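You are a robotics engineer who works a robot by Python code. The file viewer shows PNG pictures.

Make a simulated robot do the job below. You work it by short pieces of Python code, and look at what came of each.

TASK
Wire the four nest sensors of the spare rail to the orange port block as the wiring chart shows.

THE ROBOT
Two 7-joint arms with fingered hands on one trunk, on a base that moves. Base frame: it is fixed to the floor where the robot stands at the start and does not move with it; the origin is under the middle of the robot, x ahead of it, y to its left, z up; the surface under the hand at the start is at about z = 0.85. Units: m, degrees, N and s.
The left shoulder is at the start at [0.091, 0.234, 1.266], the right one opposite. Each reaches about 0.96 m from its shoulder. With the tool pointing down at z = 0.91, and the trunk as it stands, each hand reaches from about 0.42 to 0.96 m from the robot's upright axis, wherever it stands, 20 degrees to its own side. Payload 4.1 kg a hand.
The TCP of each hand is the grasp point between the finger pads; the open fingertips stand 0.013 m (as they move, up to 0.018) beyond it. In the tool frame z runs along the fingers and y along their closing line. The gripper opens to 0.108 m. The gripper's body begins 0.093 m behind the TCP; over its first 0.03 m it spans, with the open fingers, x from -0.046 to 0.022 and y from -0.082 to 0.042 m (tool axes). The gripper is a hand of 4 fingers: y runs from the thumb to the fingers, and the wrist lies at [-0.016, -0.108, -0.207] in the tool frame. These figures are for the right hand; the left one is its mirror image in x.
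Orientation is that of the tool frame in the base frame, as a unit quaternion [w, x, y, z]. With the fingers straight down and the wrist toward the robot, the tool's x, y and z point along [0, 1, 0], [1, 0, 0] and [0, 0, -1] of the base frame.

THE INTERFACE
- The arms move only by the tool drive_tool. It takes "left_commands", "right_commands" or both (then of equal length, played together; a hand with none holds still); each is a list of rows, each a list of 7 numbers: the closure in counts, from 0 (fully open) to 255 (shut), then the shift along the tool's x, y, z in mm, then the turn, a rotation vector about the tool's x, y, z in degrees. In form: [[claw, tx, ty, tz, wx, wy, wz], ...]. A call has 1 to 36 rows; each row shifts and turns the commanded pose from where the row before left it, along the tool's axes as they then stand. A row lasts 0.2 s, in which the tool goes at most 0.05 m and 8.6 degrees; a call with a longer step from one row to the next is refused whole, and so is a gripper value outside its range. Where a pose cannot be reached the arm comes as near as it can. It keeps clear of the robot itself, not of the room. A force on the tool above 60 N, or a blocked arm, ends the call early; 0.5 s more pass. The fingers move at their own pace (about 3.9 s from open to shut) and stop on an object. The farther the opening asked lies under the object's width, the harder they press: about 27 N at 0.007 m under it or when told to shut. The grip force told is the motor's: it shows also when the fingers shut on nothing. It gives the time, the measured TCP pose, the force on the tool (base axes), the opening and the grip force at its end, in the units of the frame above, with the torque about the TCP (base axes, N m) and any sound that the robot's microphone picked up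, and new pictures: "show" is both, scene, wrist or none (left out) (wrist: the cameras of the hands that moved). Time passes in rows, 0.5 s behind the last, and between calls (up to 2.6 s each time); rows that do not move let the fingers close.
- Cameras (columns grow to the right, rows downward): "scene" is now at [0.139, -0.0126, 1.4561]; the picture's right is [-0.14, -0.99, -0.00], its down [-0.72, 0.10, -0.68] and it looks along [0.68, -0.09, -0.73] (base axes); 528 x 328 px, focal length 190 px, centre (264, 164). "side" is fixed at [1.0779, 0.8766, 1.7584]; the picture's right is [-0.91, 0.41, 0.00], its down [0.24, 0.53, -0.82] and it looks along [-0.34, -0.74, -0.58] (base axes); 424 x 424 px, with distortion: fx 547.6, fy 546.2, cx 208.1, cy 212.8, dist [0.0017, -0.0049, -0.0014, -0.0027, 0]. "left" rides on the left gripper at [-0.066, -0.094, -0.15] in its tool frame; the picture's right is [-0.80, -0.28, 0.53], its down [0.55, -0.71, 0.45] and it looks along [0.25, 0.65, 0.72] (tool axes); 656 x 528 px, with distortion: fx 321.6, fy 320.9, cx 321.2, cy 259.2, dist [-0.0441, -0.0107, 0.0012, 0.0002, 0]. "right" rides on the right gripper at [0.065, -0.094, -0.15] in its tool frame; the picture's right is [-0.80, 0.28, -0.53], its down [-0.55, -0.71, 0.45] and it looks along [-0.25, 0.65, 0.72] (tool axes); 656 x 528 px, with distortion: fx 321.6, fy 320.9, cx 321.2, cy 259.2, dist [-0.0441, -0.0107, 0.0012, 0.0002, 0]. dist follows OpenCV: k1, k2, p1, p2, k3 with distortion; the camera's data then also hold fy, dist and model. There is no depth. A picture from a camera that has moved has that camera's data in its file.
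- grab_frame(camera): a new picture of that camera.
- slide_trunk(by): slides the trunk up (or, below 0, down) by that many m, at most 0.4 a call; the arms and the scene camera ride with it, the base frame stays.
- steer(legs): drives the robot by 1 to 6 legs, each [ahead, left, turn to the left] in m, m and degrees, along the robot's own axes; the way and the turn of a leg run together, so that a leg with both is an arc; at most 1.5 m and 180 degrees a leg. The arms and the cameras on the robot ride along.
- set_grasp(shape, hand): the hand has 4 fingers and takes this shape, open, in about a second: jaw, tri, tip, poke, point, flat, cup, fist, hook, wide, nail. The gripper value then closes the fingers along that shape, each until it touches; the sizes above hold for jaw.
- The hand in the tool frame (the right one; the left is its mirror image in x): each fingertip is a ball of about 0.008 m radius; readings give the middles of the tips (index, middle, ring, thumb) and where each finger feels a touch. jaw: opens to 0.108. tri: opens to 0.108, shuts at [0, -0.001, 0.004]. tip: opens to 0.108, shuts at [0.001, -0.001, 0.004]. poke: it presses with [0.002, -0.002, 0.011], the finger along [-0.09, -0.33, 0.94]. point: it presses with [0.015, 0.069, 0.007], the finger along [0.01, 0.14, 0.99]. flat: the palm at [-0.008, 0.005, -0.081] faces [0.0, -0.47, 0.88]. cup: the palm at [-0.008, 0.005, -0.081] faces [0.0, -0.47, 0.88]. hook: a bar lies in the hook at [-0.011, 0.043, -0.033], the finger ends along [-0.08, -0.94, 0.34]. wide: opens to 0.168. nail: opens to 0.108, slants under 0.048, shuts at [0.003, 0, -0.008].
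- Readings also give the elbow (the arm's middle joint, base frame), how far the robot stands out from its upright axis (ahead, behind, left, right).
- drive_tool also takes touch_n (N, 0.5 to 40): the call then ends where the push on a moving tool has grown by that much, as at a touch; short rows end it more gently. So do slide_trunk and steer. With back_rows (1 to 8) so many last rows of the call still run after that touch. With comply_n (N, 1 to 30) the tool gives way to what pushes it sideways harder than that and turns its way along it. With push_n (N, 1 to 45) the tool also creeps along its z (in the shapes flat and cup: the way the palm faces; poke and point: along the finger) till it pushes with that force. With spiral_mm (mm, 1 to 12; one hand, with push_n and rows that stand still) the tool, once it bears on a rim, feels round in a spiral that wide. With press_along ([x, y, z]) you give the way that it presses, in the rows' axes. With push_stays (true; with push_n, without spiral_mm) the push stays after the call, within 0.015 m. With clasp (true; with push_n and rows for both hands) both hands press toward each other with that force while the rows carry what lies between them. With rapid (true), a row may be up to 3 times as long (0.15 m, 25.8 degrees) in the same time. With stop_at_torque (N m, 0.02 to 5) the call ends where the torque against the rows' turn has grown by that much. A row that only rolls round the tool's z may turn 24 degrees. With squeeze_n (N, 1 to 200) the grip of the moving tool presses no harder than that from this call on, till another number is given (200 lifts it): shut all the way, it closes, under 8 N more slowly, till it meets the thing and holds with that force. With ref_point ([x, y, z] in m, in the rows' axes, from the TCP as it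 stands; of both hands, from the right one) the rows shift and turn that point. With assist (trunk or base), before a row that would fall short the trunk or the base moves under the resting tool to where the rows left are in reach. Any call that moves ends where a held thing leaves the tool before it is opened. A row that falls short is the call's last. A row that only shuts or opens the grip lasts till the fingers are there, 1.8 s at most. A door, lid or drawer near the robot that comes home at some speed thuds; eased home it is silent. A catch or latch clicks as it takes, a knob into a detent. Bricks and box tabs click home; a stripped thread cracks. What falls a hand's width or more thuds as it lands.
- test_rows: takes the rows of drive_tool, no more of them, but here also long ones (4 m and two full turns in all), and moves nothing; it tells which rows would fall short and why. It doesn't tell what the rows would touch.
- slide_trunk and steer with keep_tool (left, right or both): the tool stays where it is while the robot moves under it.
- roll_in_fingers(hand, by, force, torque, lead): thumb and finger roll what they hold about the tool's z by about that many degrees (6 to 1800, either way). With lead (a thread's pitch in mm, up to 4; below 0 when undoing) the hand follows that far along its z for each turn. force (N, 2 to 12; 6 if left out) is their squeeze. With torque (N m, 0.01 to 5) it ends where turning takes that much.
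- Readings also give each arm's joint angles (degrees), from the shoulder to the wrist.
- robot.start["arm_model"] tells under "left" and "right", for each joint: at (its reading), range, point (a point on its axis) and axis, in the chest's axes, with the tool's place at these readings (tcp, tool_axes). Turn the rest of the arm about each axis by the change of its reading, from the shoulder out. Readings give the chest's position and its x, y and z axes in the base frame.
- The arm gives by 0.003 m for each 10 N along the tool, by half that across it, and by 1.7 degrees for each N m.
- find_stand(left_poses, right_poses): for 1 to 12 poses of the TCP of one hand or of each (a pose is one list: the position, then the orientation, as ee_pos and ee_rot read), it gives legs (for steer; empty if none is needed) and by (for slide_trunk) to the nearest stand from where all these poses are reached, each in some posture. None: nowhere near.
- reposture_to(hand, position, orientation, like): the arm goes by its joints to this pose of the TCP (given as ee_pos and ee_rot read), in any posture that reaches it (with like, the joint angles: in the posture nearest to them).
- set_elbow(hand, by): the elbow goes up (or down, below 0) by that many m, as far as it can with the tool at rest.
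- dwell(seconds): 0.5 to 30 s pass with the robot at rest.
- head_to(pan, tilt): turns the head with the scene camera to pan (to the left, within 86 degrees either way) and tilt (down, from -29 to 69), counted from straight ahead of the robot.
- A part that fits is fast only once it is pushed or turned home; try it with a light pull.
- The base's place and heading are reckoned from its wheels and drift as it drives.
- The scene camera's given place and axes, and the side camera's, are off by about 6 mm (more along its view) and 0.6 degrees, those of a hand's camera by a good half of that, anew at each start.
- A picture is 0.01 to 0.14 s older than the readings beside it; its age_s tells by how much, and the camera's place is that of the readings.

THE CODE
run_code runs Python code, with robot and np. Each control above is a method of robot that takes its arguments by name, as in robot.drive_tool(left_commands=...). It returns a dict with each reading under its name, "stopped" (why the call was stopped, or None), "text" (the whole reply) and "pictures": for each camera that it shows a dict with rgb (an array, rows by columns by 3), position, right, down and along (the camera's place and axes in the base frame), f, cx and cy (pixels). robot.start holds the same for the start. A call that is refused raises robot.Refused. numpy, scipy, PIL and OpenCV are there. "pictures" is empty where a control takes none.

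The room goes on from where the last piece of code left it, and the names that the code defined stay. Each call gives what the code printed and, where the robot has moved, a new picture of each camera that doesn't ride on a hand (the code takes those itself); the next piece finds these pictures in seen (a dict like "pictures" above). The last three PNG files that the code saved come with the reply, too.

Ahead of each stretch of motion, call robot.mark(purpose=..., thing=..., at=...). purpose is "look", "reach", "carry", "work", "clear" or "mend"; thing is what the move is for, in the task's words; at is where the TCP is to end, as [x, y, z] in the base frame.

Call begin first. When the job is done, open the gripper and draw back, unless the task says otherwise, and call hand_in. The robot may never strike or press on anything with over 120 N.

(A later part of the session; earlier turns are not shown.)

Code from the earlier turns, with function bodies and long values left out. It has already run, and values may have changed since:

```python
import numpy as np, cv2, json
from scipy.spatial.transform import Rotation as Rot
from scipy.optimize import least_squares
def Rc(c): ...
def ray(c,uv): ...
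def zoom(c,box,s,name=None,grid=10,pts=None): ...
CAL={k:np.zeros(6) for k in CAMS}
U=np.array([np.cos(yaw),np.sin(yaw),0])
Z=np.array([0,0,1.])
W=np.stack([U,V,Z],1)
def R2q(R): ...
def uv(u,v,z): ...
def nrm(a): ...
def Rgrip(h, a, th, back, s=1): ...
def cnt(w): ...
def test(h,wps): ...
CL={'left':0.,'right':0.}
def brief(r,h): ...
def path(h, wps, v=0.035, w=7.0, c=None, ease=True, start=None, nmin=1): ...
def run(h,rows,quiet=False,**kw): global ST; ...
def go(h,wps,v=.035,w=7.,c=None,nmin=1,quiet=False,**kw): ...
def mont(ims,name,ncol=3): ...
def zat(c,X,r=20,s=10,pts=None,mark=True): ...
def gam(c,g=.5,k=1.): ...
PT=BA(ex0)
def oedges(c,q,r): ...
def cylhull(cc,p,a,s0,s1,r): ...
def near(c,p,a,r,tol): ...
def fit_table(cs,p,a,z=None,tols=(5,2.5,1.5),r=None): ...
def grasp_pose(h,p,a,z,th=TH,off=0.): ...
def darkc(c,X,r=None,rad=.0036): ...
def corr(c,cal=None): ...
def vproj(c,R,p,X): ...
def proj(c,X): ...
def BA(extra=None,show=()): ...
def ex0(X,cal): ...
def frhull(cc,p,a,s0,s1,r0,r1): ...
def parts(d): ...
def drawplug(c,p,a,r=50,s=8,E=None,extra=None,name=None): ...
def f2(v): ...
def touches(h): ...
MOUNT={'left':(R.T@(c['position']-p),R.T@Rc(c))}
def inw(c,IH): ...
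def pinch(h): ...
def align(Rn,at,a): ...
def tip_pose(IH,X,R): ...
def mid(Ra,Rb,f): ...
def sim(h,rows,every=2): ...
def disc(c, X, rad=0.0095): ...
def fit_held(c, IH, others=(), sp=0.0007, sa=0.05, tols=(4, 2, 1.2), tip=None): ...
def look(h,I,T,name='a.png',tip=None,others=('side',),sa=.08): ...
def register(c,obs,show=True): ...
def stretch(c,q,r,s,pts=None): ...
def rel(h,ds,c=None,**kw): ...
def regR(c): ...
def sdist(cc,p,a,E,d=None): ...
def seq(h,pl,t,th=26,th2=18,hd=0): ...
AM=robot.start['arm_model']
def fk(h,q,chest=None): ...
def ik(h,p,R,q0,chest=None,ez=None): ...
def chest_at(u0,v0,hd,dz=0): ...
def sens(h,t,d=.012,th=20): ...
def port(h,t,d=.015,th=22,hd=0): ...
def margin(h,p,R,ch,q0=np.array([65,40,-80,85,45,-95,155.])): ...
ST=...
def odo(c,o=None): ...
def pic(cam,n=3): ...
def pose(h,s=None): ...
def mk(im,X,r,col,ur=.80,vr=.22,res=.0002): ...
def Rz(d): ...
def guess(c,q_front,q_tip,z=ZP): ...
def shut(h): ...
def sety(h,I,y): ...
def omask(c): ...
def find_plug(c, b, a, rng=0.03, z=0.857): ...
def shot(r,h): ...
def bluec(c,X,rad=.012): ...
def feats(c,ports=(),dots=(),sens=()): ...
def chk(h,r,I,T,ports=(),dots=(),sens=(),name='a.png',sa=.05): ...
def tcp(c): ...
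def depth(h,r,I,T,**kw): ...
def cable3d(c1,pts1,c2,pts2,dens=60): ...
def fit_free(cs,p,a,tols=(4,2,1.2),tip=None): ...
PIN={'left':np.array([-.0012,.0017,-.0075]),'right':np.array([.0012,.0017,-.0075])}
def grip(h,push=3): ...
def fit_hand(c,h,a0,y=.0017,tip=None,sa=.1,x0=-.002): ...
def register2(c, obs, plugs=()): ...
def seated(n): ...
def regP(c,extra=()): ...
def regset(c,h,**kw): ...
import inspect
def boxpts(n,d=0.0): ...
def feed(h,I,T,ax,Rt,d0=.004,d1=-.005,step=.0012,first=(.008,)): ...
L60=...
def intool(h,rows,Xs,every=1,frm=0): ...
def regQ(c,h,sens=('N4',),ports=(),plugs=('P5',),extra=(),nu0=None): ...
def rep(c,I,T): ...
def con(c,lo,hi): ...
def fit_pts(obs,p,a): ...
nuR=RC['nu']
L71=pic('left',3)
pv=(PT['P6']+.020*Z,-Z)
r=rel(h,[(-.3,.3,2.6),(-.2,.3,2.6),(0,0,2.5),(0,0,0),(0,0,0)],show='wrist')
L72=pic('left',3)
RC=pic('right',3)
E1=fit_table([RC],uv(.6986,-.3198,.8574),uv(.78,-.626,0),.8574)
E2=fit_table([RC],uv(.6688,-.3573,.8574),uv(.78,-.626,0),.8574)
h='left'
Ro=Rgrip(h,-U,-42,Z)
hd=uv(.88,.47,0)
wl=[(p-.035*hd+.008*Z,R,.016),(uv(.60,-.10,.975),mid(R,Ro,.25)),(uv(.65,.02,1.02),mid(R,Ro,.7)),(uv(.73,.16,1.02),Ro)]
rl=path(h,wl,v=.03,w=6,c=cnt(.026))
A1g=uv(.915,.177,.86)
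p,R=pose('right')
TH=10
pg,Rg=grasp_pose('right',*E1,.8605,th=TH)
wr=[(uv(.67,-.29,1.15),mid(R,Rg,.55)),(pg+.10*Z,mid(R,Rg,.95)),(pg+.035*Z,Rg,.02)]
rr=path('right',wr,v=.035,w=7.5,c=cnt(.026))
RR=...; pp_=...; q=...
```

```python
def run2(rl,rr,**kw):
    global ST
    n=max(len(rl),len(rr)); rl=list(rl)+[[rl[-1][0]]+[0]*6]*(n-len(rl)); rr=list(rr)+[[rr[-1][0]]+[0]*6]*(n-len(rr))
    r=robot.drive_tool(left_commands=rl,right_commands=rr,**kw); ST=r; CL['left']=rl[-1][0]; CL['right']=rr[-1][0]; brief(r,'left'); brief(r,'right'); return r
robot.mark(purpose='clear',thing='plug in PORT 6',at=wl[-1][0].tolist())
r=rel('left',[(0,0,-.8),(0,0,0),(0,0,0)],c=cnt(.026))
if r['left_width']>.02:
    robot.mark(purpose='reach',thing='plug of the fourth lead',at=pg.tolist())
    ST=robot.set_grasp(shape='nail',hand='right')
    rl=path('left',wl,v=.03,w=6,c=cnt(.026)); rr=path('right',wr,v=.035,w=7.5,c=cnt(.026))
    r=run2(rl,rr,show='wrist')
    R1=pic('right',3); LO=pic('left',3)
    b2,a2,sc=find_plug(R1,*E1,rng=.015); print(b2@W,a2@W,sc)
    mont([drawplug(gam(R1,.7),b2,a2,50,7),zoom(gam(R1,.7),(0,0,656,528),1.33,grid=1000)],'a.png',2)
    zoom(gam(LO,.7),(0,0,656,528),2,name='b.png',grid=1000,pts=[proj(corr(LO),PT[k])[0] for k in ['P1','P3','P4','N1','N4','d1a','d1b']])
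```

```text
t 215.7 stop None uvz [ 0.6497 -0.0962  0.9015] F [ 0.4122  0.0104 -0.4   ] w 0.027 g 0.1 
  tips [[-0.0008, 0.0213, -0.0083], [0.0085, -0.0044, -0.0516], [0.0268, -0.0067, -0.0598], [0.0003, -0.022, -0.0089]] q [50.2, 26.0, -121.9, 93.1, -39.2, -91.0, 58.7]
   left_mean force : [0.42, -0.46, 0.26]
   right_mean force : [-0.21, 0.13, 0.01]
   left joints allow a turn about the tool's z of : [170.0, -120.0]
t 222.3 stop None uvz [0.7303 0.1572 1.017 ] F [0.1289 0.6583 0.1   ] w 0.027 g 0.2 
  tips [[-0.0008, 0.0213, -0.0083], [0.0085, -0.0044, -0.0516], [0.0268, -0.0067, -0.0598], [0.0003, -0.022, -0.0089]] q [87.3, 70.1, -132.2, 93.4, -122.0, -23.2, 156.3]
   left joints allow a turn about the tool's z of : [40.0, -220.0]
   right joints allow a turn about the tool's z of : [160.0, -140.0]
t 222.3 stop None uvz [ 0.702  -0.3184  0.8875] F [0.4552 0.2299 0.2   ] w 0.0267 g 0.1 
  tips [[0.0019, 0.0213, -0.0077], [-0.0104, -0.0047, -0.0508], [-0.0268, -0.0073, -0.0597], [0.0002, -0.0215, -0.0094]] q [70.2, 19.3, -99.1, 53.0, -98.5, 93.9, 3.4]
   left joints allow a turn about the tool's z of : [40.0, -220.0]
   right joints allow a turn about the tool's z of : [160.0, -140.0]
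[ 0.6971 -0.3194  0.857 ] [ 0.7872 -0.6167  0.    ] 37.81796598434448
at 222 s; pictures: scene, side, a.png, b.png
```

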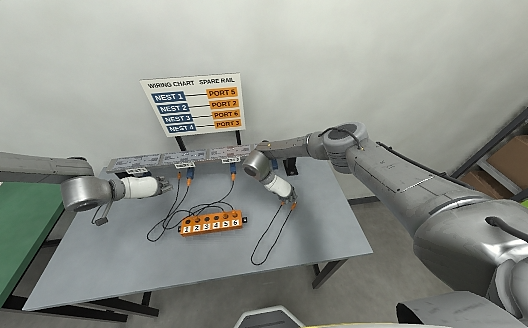

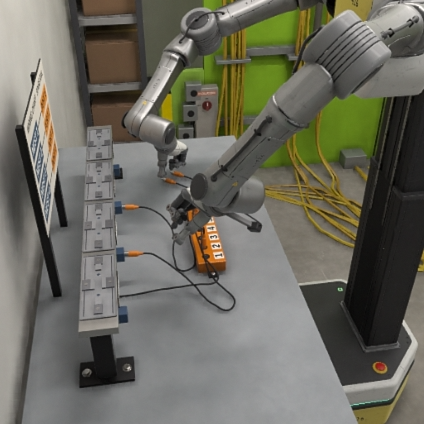

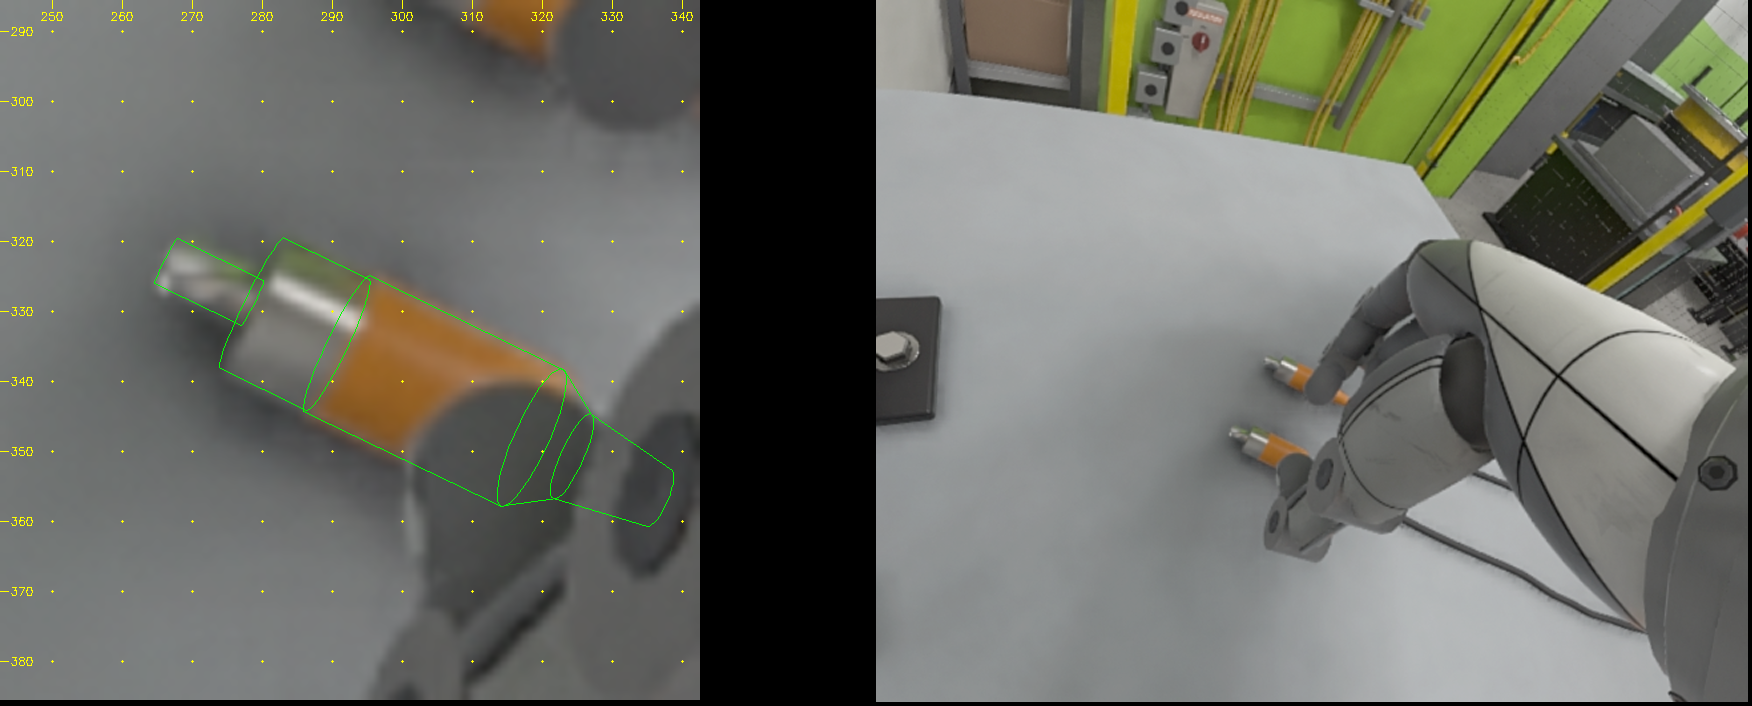

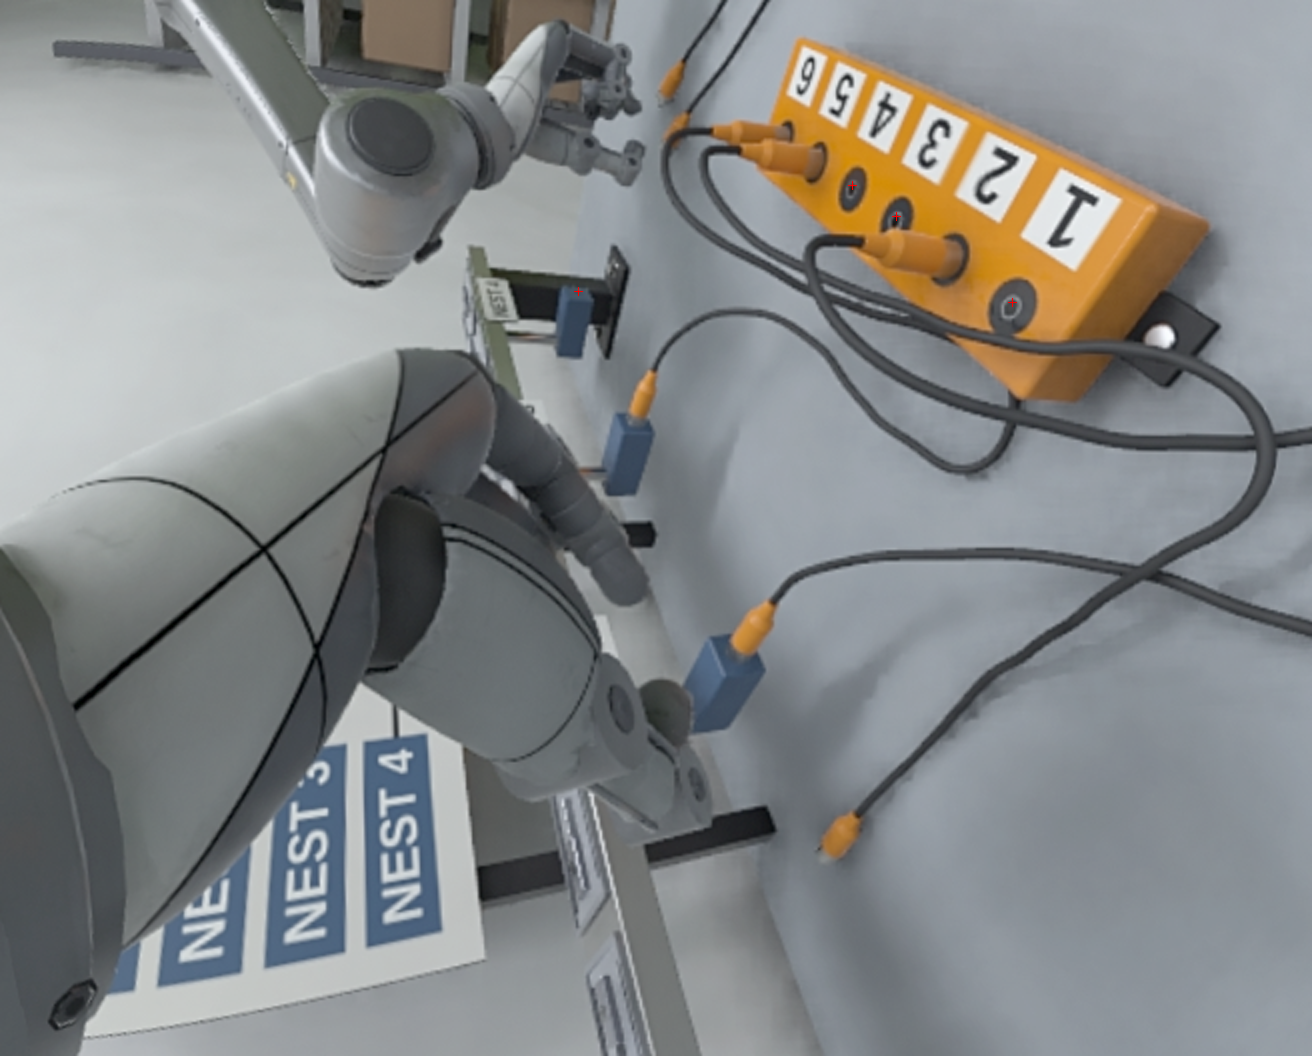

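```python
h='right'
def drawtips(c,h,box,s=8,r=.008):
    P0,R0=tcp(c); cc=corr(c); t=np.array(c['st'][h+'_fingertips']); im=zoom(gam(c,.6),box,s)
    for k in (0,3):
        X=P0+R0@t[k]; q=proj(cc,X)[0]; rr=c['f']*r/np.linalg.norm(X-cc['position'])
        cv2.circle(im,tuple(((q-box[:2]+.5)*s).astype(int).tolist()),int(rr*s),(0,255,0),1)
    return im
mont([drawtips(R1,'right',np.array((280,265,360,375)),7),drawtips(L60,'left',np.array((285,265,365,375)),7),drawtips(LO,'left',np.array((285,265,365,375)),7)],'a.png',3)
print(CAL,PIN,MOUNT['right'][0],MOUNT['left'][0]); print(test(h,[pose(h)])['text'][:30])
```

```text
{'left': array([-0.0007, -0.0007,  0.0012, -0.0001, -0.0038, -0.    ]), 'right': array([ 0.001 , -0.0016, -0.0027, -0.0001,  0.0008, -0.003 ]), 'scene': array([-0.0037,  0.0037,  0.0011, -0.013 , -0.0091,  0.0122]), 'side': array([-0.0008, -0.0011,  0.005 , -0.0004,  0.0032,  0.0035])} {'left': array([-0.0012,  0.0017, -0.0075]), 'right': array([ 0.0012,  0.0017, -0.0075])} [ 0.0658 -0.092  -0.1509] [-0.0658 -0.092  -0.1509]
every row is in reach
right fi
at 222 s; pictures: scene, side, a.png
```

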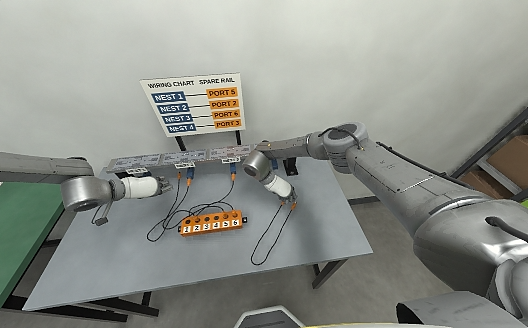

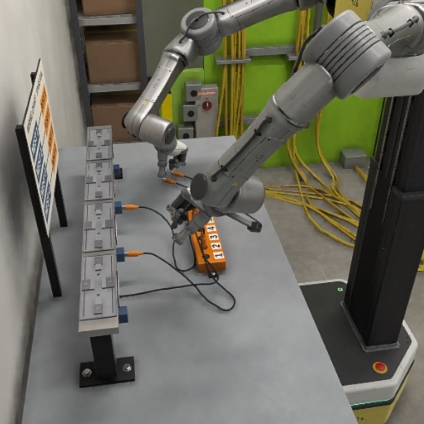

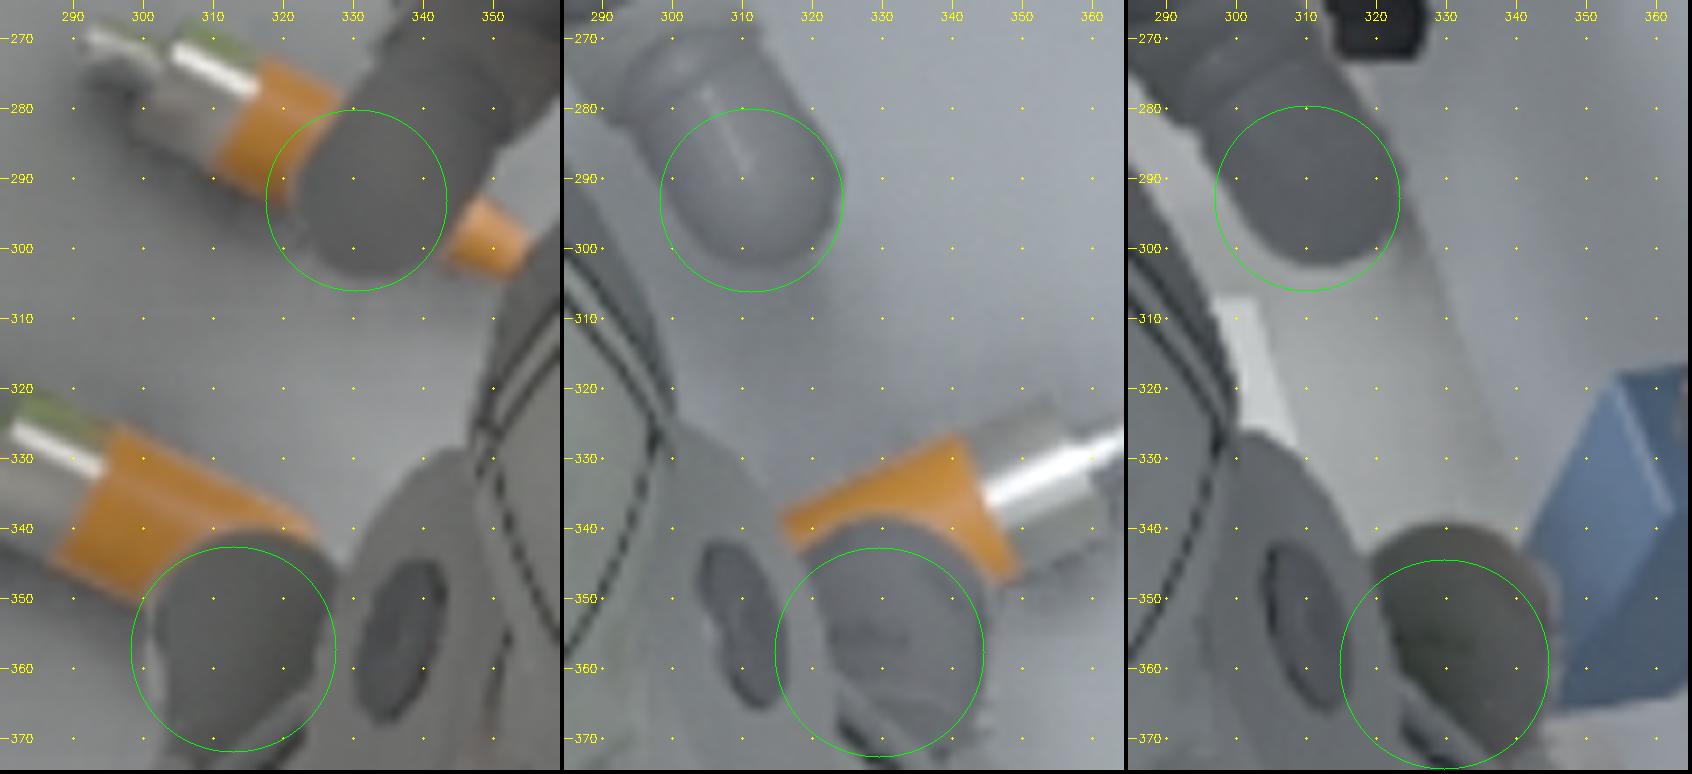

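View /workdir/runs/start0/a.png

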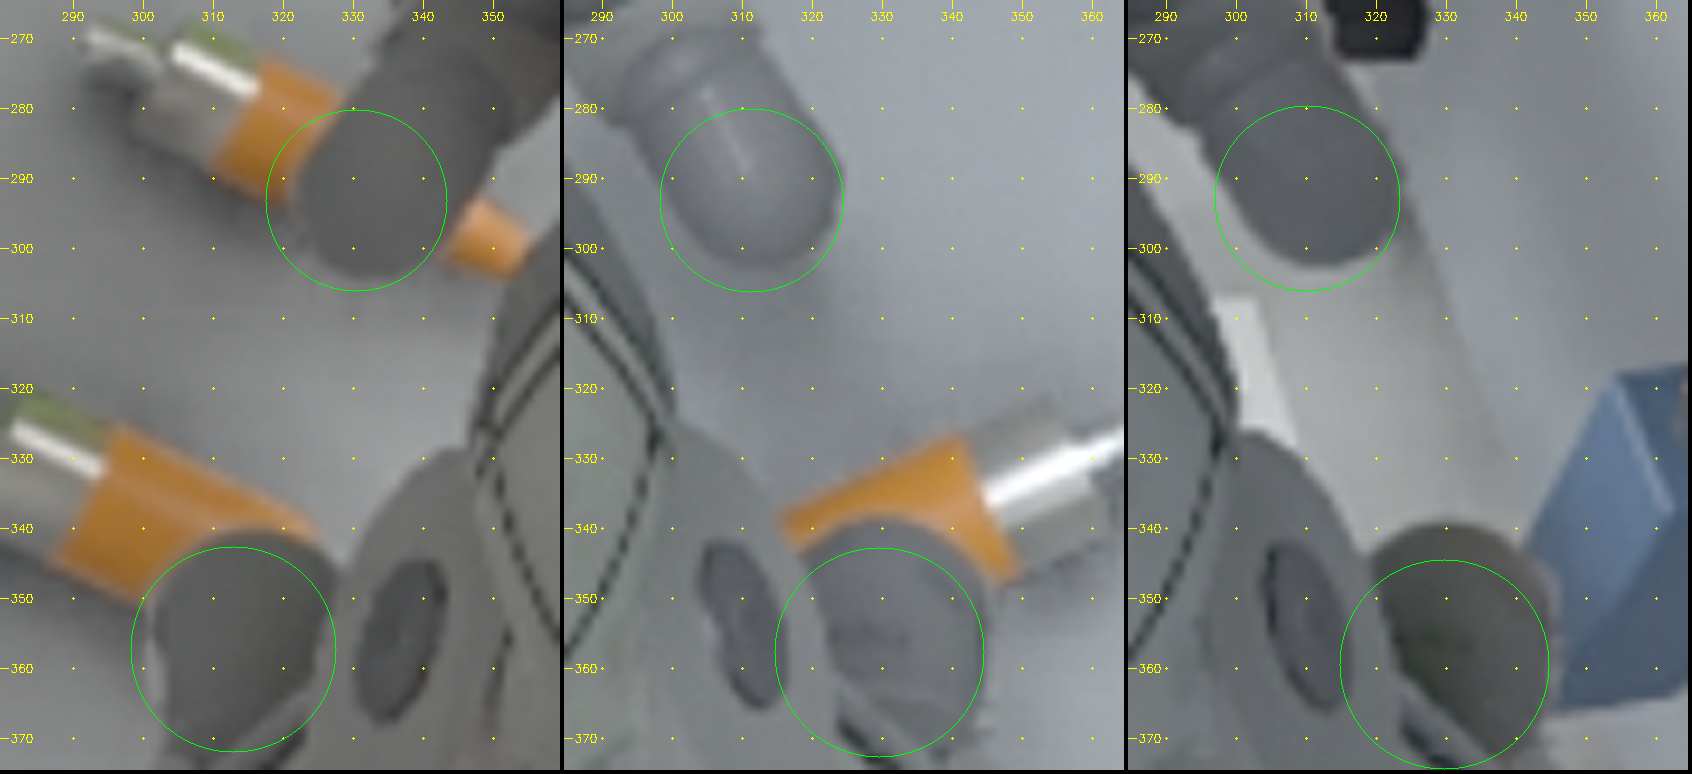

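```python
def dog(im):
    g=np.log(im.astype(np.float32).mean(2)+8); return cv2.GaussianBlur(g,(0,0),.9)-cv2.GaussianBlur(g,(0,0),3)
def match(A,B,q,r=9,s=22):
    x,y=int(q[0]),int(q[1]); T=A[y-r:y+r+1,x-r:x+r+1][:,::-1]; xb=646-x; yb=y+2
    x0,y0=max(xb-r-s,0),max(yb-r-s,0); Wn=B[y0:yb+r+s+1,x0:xb+r+s+1]
    m=cv2.matchTemplate(Wn,np.ascontiguousarray(T),cv2.TM_CCOEFF_NORMED); m2=cv2.resize(m,None,fx=10,fy=10,interpolation=cv2.INTER_CUBIC)
    j,i=np.unravel_index(m2.argmax(),m2.shape); return np.array([x0+r+(i+.5)/10-.5,y0+r+(j+.5)/10-.5]),m2.max()
A=dog(LO['rgb']); B=dog(R1['rgb'])
FP=[((132,275),.10,10),((159,327),.10,10),((193,224),.135,10),((239,189),.15,7),((37,502),.07,14),((310,354),.135,14),((349,392),.155,9),((186,333),.11,8),((222,264),.125,7)]
MM=[]
for q,d,r_ in FP:
    m,sc=match(A,B,q,r_,12 if d>.08 else 20); MM.append(m); print(q,np.round(m,1),round(sc,2),'shift',np.round([m[0]-(642.4-q[0]),m[1]-q[1]],1))
mont([zoom(gam(LO,.7),(0,160,380,528),2.4,grid=1000,pts=[f[0] for f in FP]),zoom(gam(R1,.7),(276,160,656,528),2.4,grid=1000,pts=MM)],'a.png',2); print(test(h,[pose(h)])['text'][:30])
```

```text
(132, 275) [511.6 283.2] 1.0 shift [1.2 8.1]
(159, 327) [485.4 333.2] 0.99 shift [2.  6.2]
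(193, 224) [452.6 231.2] 1.0 shift [3.2 7.2]
(239, 189) [406.4 194.4] 0.99 shift [3.1 5.3]
(37, 502) [601.6 501.4] 0.39 shift [-3.8 -0.6]
(310, 354) [336.8 355.8] 0.9 shift [4.4 1.8]
(349, 392) [297.6 392.4] 0.97 shift [4.2 0.4]
(186, 333) [458.6 337. ] 0.77 shift [2.2 4.1]
(222, 264) [424.2 269.8] 0.93 shift [3.9 5.8]
every row is in reach
right fi
at 222 s; pictures: scene, side, a.png
```

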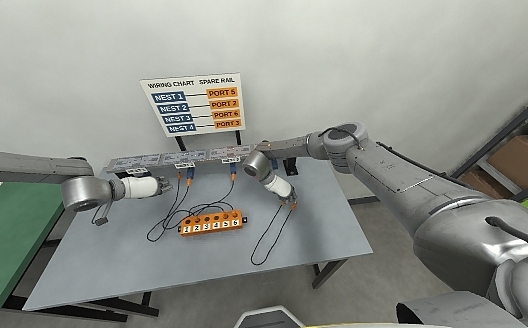

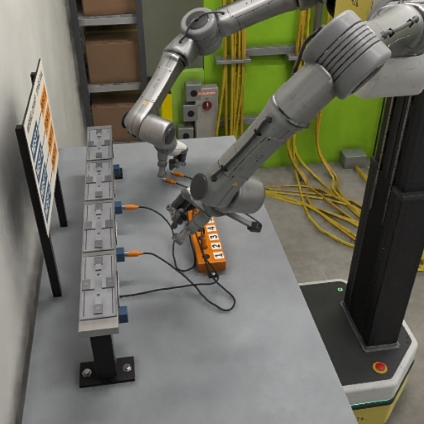

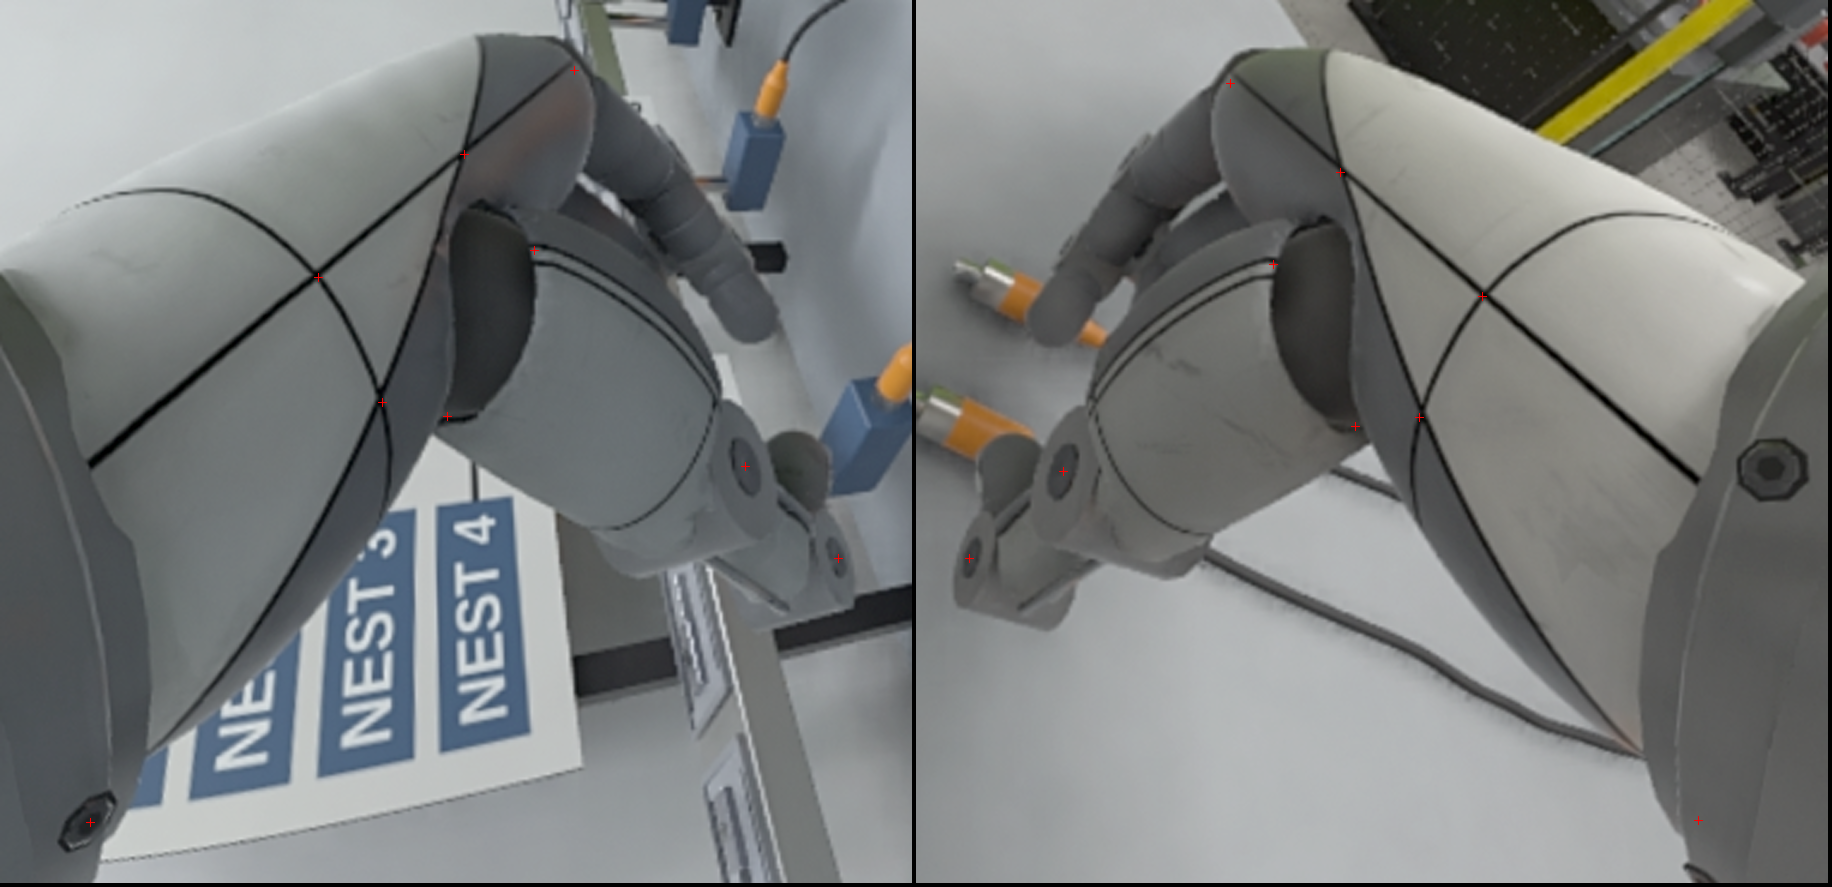

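```python
P0,R0=tcp(LO); cL=corr(LO); Xs=[];qs=[];ws=[]
DD=[.095,.085,.125,.15,None,.13,.15,.095,.115]
for (q,_,_),m,d in zip(FP,MM,DD):
    if d is None: continue
    o,dv=ray(cL,np.array(q,float)); X=R0.T@(o+nrm(dv)*d-P0); print(np.round(X,3)); Xs.append(X*[-1,1,1]); qs.append(m); ws.append(.2 if len(Xs)<=4 else .5)
o,dv=ray(cL,np.array((312,290.8))); Xs.append(R0.T@(o+nrm(dv)*.195-P0)*[-1,1,1]); qs.append((333.3,292.3)); ws.append(.8)
Xs=np.array(Xs); qs=np.array(qs); ws=np.array(ws)[:,None]
P1,R1_=tcp(R1); Rr=Rc(R1); CALR0=CAL['right'].copy()
def f(e):
    return np.concatenate([((vproj(R1,Rr@cv2.Rodrigues(e[3:])[0],R1['position']+Rr@e[:3],P1+Xs@R1_.T)-qs)/ws).ravel(),(e-CALR0)/np.array([.003]*3+[.004]*3)])
s=least_squares(f,CALR0,x_scale=.001); print(s.x,np.round(s.fun,1), np.sqrt(np.diag(np.linalg.inv(s.jac.T@s.jac))))
```

```text
[-0.004 -0.027 -0.117]
[-0.007 -0.043 -0.111]
[-0.006  0.007 -0.098]
[-0.017  0.034 -0.082]
[-0.01  -0.034 -0.047]
[-0.008 -0.045 -0.02 ]
[-0.004 -0.039 -0.1  ]
[-0.01  -0.011 -0.089]
[-0.0019 -0.003  -0.0019 -0.0049  0.007  -0.0082] [-0.4 -0.5  0.3  0.4 -1.9 -2.7  2.3  1.9  0.1  0.3  0.3 -0.   0.8  2.1 -0.9 -0.1 -0.2  0.4 -1.  -0.5  0.3 -1.2  1.6 -1.3] [0.0002 0.0002 0.0002 0.0014 0.0017 0.0016]
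at 222 s; pictures: none, as the robot has not moved
```

```python
CAL['right']=s.x.copy()
b,a=fit_table([R1],b2,a2,.8574,tols=(6,4,2,1)); print(b@W,a@W, fit_table([R1],b,a,None,tols=(2,1))[0]@W)
TH=10
pg,Rg=grasp_pose(h,b,a,.8612,th=TH,off=-.001)
r=go(h,[(pg+.012*Z,Rg,.012),(pg,Rg,.008)],c=cnt(.023),touch_n=4,show='wrist')
R2=shot(r,h)
b,a=fit_table([R2],b,a,.8574,tols=(5,3,2,1)); print(b@W,a@W, np.array(pinch(h))@W)
P0,R0=tcp(R2); bt=R0.T@(b-P0); print('in tool',bt,R0.T@a)
drawplug(gam(R2,.7),b,a,50,7,name='b.png')
if abs(bt[0]-.002)<.0025 and abs(bt[1]-.001)<.0035 and np.array(pinch(h))[:,2].max()<.865:
    R3=grip(h)
```

```text
[ 0.6985 -0.3201  0.8574] [ 0.7877 -0.6161  0.    ] [ 0.6967 -0.3213  0.8535]
t 224.1 stop None uvz [ 0.6962 -0.3202  0.8538] F [ 0.1986  0.7814 -0.3   ] w 0.0215 g 0.0 
  tips [[0.002, 0.0192, -0.0068], [-0.0102, -0.0047, -0.0509], [-0.0268, -0.0073, -0.0586], [0.0003, -0.02, -0.0093]] q [67.5, 16.5, -100.1, 47.8, -99.8, 91.5, 1.4]
   right joints allow a turn about the tool's z of : [160.0, -130.0]
[ 0.6998 -0.3172  0.8574] [ 0.7765 -0.6302  0.    ] [[ 0.6866 -0.3321  0.8601]
 [ 0.7091 -0.2999  0.8621]]
in tool [ 0.0027 -0.0006 -0.004 ] [0.9849 0.0187 0.1722]
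t 226.2 stop None uvz [ 0.6975 -0.3197  0.8527] F [-0.1882 -1.1936  2.9   ] w 0.0074 g 4.6 
  tips [[0.003, 0.0111, -0.0079], [-0.0086, -0.0033, -0.0624], [-0.027, -0.0055, -0.069], [0.0011, -0.0122, -0.0083]] q [67.4, 16.4, -100.1, 47.7, -99.9, 91.4, 1.3]
   left_mean force : [-0.15, -0.23, 0.21]
   right_mean force : [-0.25, -0.16, 2.75]
   right_touch : [[0.0021, 0.0058, -0.0051], None, None, [-0.0011, -0.007, -0.0041]]
   right joints allow a turn about the tool's z of : [160.0, -130.0]
t 227.3 stop None uvz [ 0.6976 -0.3195  0.8527] F [-0.1127 -0.3425  2.7   ] w 0.0066 g 11.8 
  tips [[0.003, 0.0111, -0.0079], [-0.0096, -0.0029, -0.0628], [-0.0275, -0.0051, -0.0703], [0.0016, -0.012, -0.0081]] q [67.4, 16.4, -100.1, 47.7, -99.9, 91.4, 1.4]
   left_mean force : [-0.36, -0.04, 0.01]
   right_mean force : [-0.08, 0.12, 2.54]
   right_touch : [[0.0021, 0.0059, -0.0038], None, None, [-0.0012, -0.0059, -0.0028]]
   right joints allow a turn about the tool's z of : [160.0, -130.0]
at 227 s; pictures: scene, side, b.png, a.png
```

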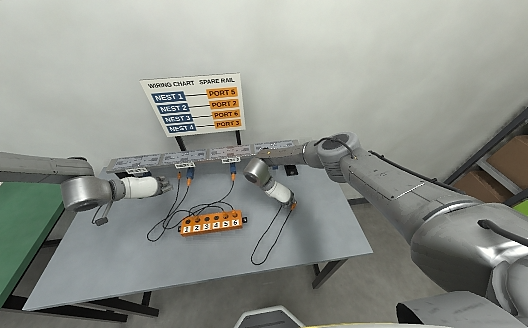

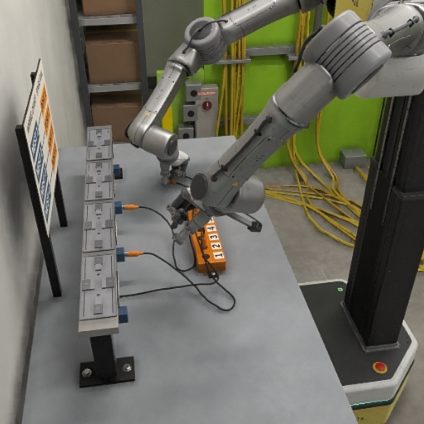

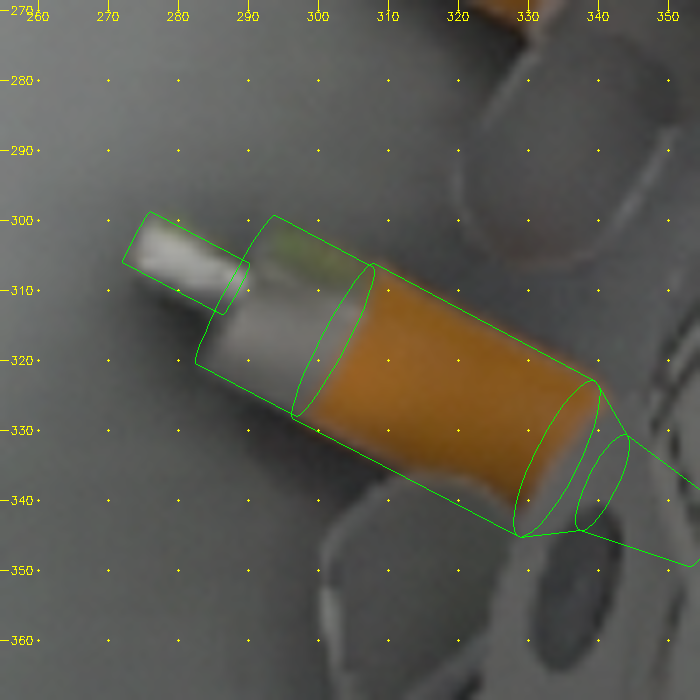

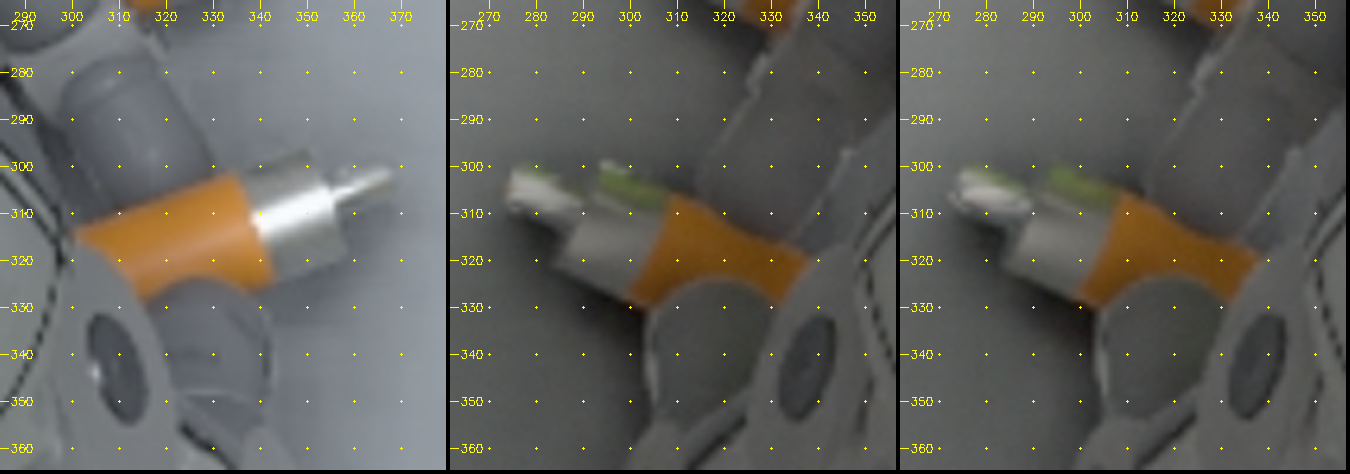

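```python
robot.mark(purpose='mend',thing='too shallow pinch on the plug of the fourth lead',at=(pose(h)[0]-.003*Z).tolist())
r=rel(h,[(0,0,0.5),(0,0,0)],c=cnt(.021))
r=rel(h,[(0,0,-1.2)]*6,touch_n=2.5,show='wrist'); R4=shot(r,h)
b,a=fit_table([R4],b,a,.8574,tols=(5,3,2,1)); print(b@W,a@W, np.array(pinch(h))@W)
drawplug(gam(R4,.6),b,a,50,7,name='b.png')
R5=grip(h)
```

```text
t 228.9 stop None uvz [ 0.6968 -0.3203  0.8534] F [ 0.0534 -0.1927  0.8   ] w 0.0212 g 0.1 
  tips [[0.0021, 0.0194, -0.0071], [-0.009, -0.0039, -0.0506], [-0.0268, -0.0073, -0.0593], [0.0001, -0.0189, -0.009]] q [67.4, 16.5, -100.2, 47.8, -99.9, 91.3, 1.3]
   right joints allow a turn about the tool's z of : [160.0, -130.0]
t 230.5 stop stopped in row 5 (right hand): the force on the tool changed by as much as was asked; the commanded pose now lies on the row's line, as far along as the tool got uvz [ 0.6979 -0.3196  0.8485] F [-0.1231  0.0697 -0.5   ] w 0.0212 g 0.1 
  tips [[0.0022, 0.0185, -0.0083], [-0.009, -0.0039, -0.0506], [-0.0268, -0.0073, -0.0593], [0.0001, -0.0189, -0.009]] q [67.2, 16.1, -100.2, 46.9, -100.0, 91.1, 0.9]
   right joints allow a turn about the tool's z of : [160.0, -130.0]
   stopped in row 5 (right hand) : the force on the tool changed by as much as was asked; the commanded pose now lies on the row's line, as far along as the tool got
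[ 0.6991 -0.3199  0.8573] [ 0.8047 -0.5937  0.    ] [[ 0.6882 -0.3333  0.8584]
 [ 0.7094 -0.3025  0.8587]]
t 232.2 stop None uvz [ 0.6971 -0.3185  0.8491] F [-0.418  -0.7384  3.3   ] w 0.0104 g 5.3 
  tips [[0.0029, 0.0137, -0.0081], [-0.0094, -0.0044, -0.0601], [-0.0266, -0.0064, -0.0679], [0.0015, -0.0127, -0.0088]] q [67.1, 15.9, -100.2, 46.7, -100.0, 91.1, 0.9]
   left_mean force : [0.16, -0.04, 0.17]
   right_mean force : [-0.23, -0.16, 2.4]
   right_touch : [[0.0015, 0.0082, -0.0047], None, None, [0.0006, -0.0061, -0.0062]]
   right joints allow a turn about the tool's z of : [160.0, -130.0]
t 232.9 stop None uvz [ 0.6971 -0.3185  0.8488] F [-0.138  1.622  2.6  ] w 0.0101 g 12.1 
  tips [[0.0028, 0.0122, -0.0076], [-0.0091, -0.0024, -0.0623], [-0.027, -0.0044, -0.07], [0.0023, -0.0118, -0.0093]] q [67.1, 16.0, -100.2, 46.7, -100.0, 91.0, 0.9]
   left_mean force : [-0.17, -0.06, -0.06]
   right_mean force : [0.0, 0.31, 2.38]
   right_touch : [[0.0021, 0.0074, -0.0074], None, None, [0.0019, -0.0061, -0.0075]]
   right joints allow a turn about the tool's z of : [160.0, -130.0]
at 233 s; pictures: scene, side, b.png, a.png
```

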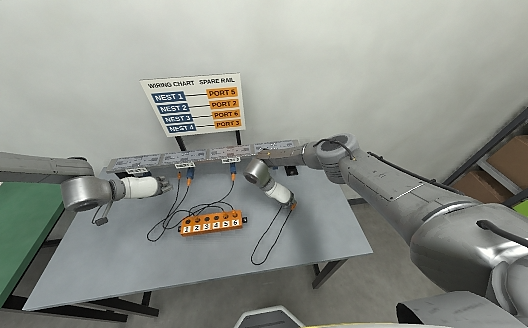

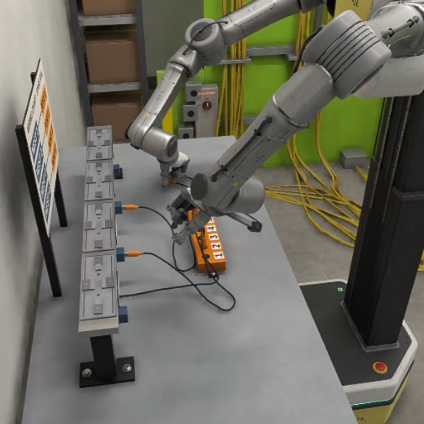

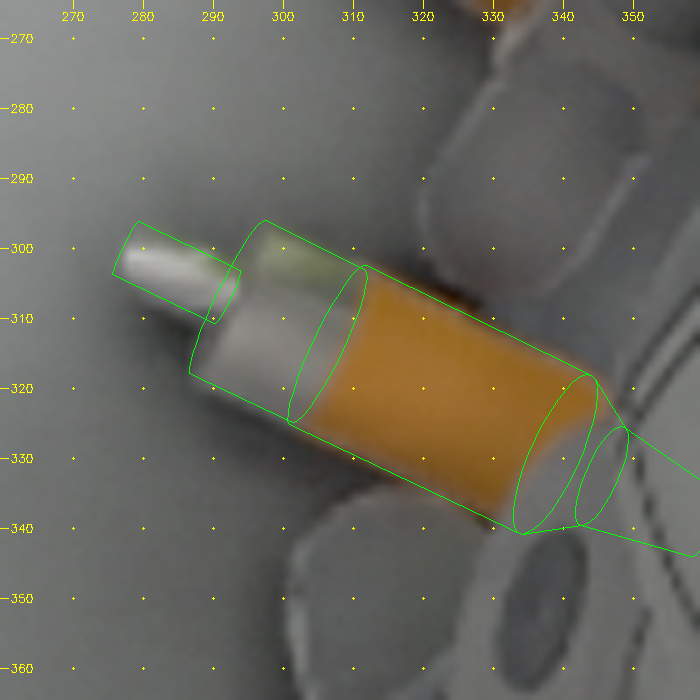

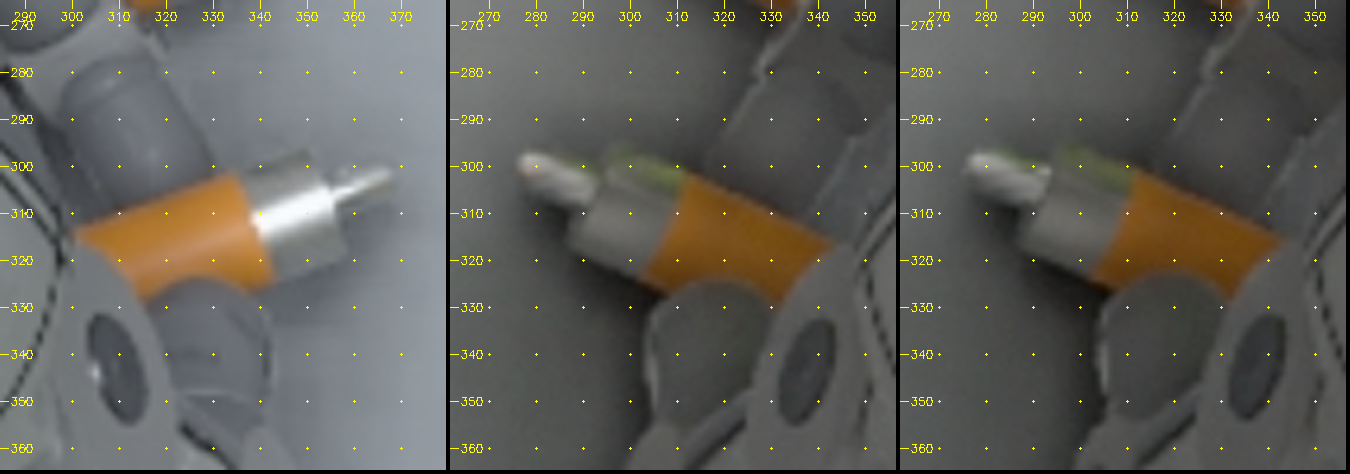

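```python
P0,R0=tcp(R5); I0=(R0.T@(b-P0),R0.T@a); IE=fit_hand(R5,h,I0[1],x0=0.); print(I0,IE)
p,R=pose(h)
pN,RN=sens(h,'N4',.03,TH); RN=align(RN,IE[1],U)
wps=[(p+uv(.003,0,.02),R,.012),tip_pose(IE,PT['N4']-.07*U-.008*Z,mid(R,RN,.9))]
rows=path(h,wps,v=.02,w=6); sim(h,rows,2)
robot.mark(purpose='carry',thing='plug of the fourth lead, to the NEST 4 sensor',at=tip_pose(IE,PT['N4']-.01*U,RN)[0].tolist())
r=run(h,rows,squeeze_n=17,show='wrist')
R6=pic(h,3)
I2=fit_held(R6,IE); print(I2)
PT['d4a']=PT['d3a']+(PT['N4']-PT['N3']); PT['d4b']=PT['d3b']+(PT['N4']-PT['N3'])
mont([drawplug(gam(R6,.7),*inw(R6,I2),50,7),zoom(gam(R6,.7),(0,0,656,528),1.33,grid=1000,pts=[proj(corr(R6),PT[k])[0] for k in ['N4','d4a','d4b']])],'a.png',2)
```

```text
(array([ 0.0038,  0.0005, -0.0074]), array([ 0.9847, -0.0256,  0.1724])) (array([ 0.0036,  0.0017, -0.0081]), array([ 0.9844, -0.0479,  0.1694]))
0 tcp [ 0.698 -0.318  0.855] cam [ 0.786 -0.269  1.015] wrist [ 0.724 -0.201  1.056]
2 tcp [ 0.707 -0.315  0.875] cam [ 0.79  -0.259  1.034] wrist [ 0.723 -0.196  1.076]
4 tcp [ 0.723 -0.308  0.887] cam [ 0.793 -0.236  1.047] wrist [ 0.714 -0.189  1.089]
6 tcp [ 0.739 -0.301  0.9  ] cam [ 0.793 -0.217  1.06 ] wrist [ 0.706 -0.186  1.102]
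7 tcp [ 0.743 -0.3    0.904] cam [ 0.792 -0.212  1.063] wrist [ 0.704 -0.187  1.105]
every row is in reach
t 235.0 stop None uvz [ 0.7442 -0.3018  0.9014] F [ 0.3321  0.2995 -0.1   ] w 0.0089 g 17.2 
  tips [[0.0028, 0.0122, -0.0076], [-0.0091, -0.0024, -0.0623], [-0.0273, -0.0041, -0.071], [0.0023, -0.0118, -0.0093]] q [76.0, 19.2, -105.2, 60.6, -108.7, 86.2, -15.3]
   right_touch : [[0.002, 0.0084, -0.0074], None, None, [0.0019, -0.0063, -0.0079]]
   right joints allow a turn about the tool's z of : [200.0, -100.0]
(array([ 0.0034,  0.0015, -0.008 ]), array([ 0.9871, -0.0245,  0.1579]))
at 235 s; pictures: scene, side, a.png
```

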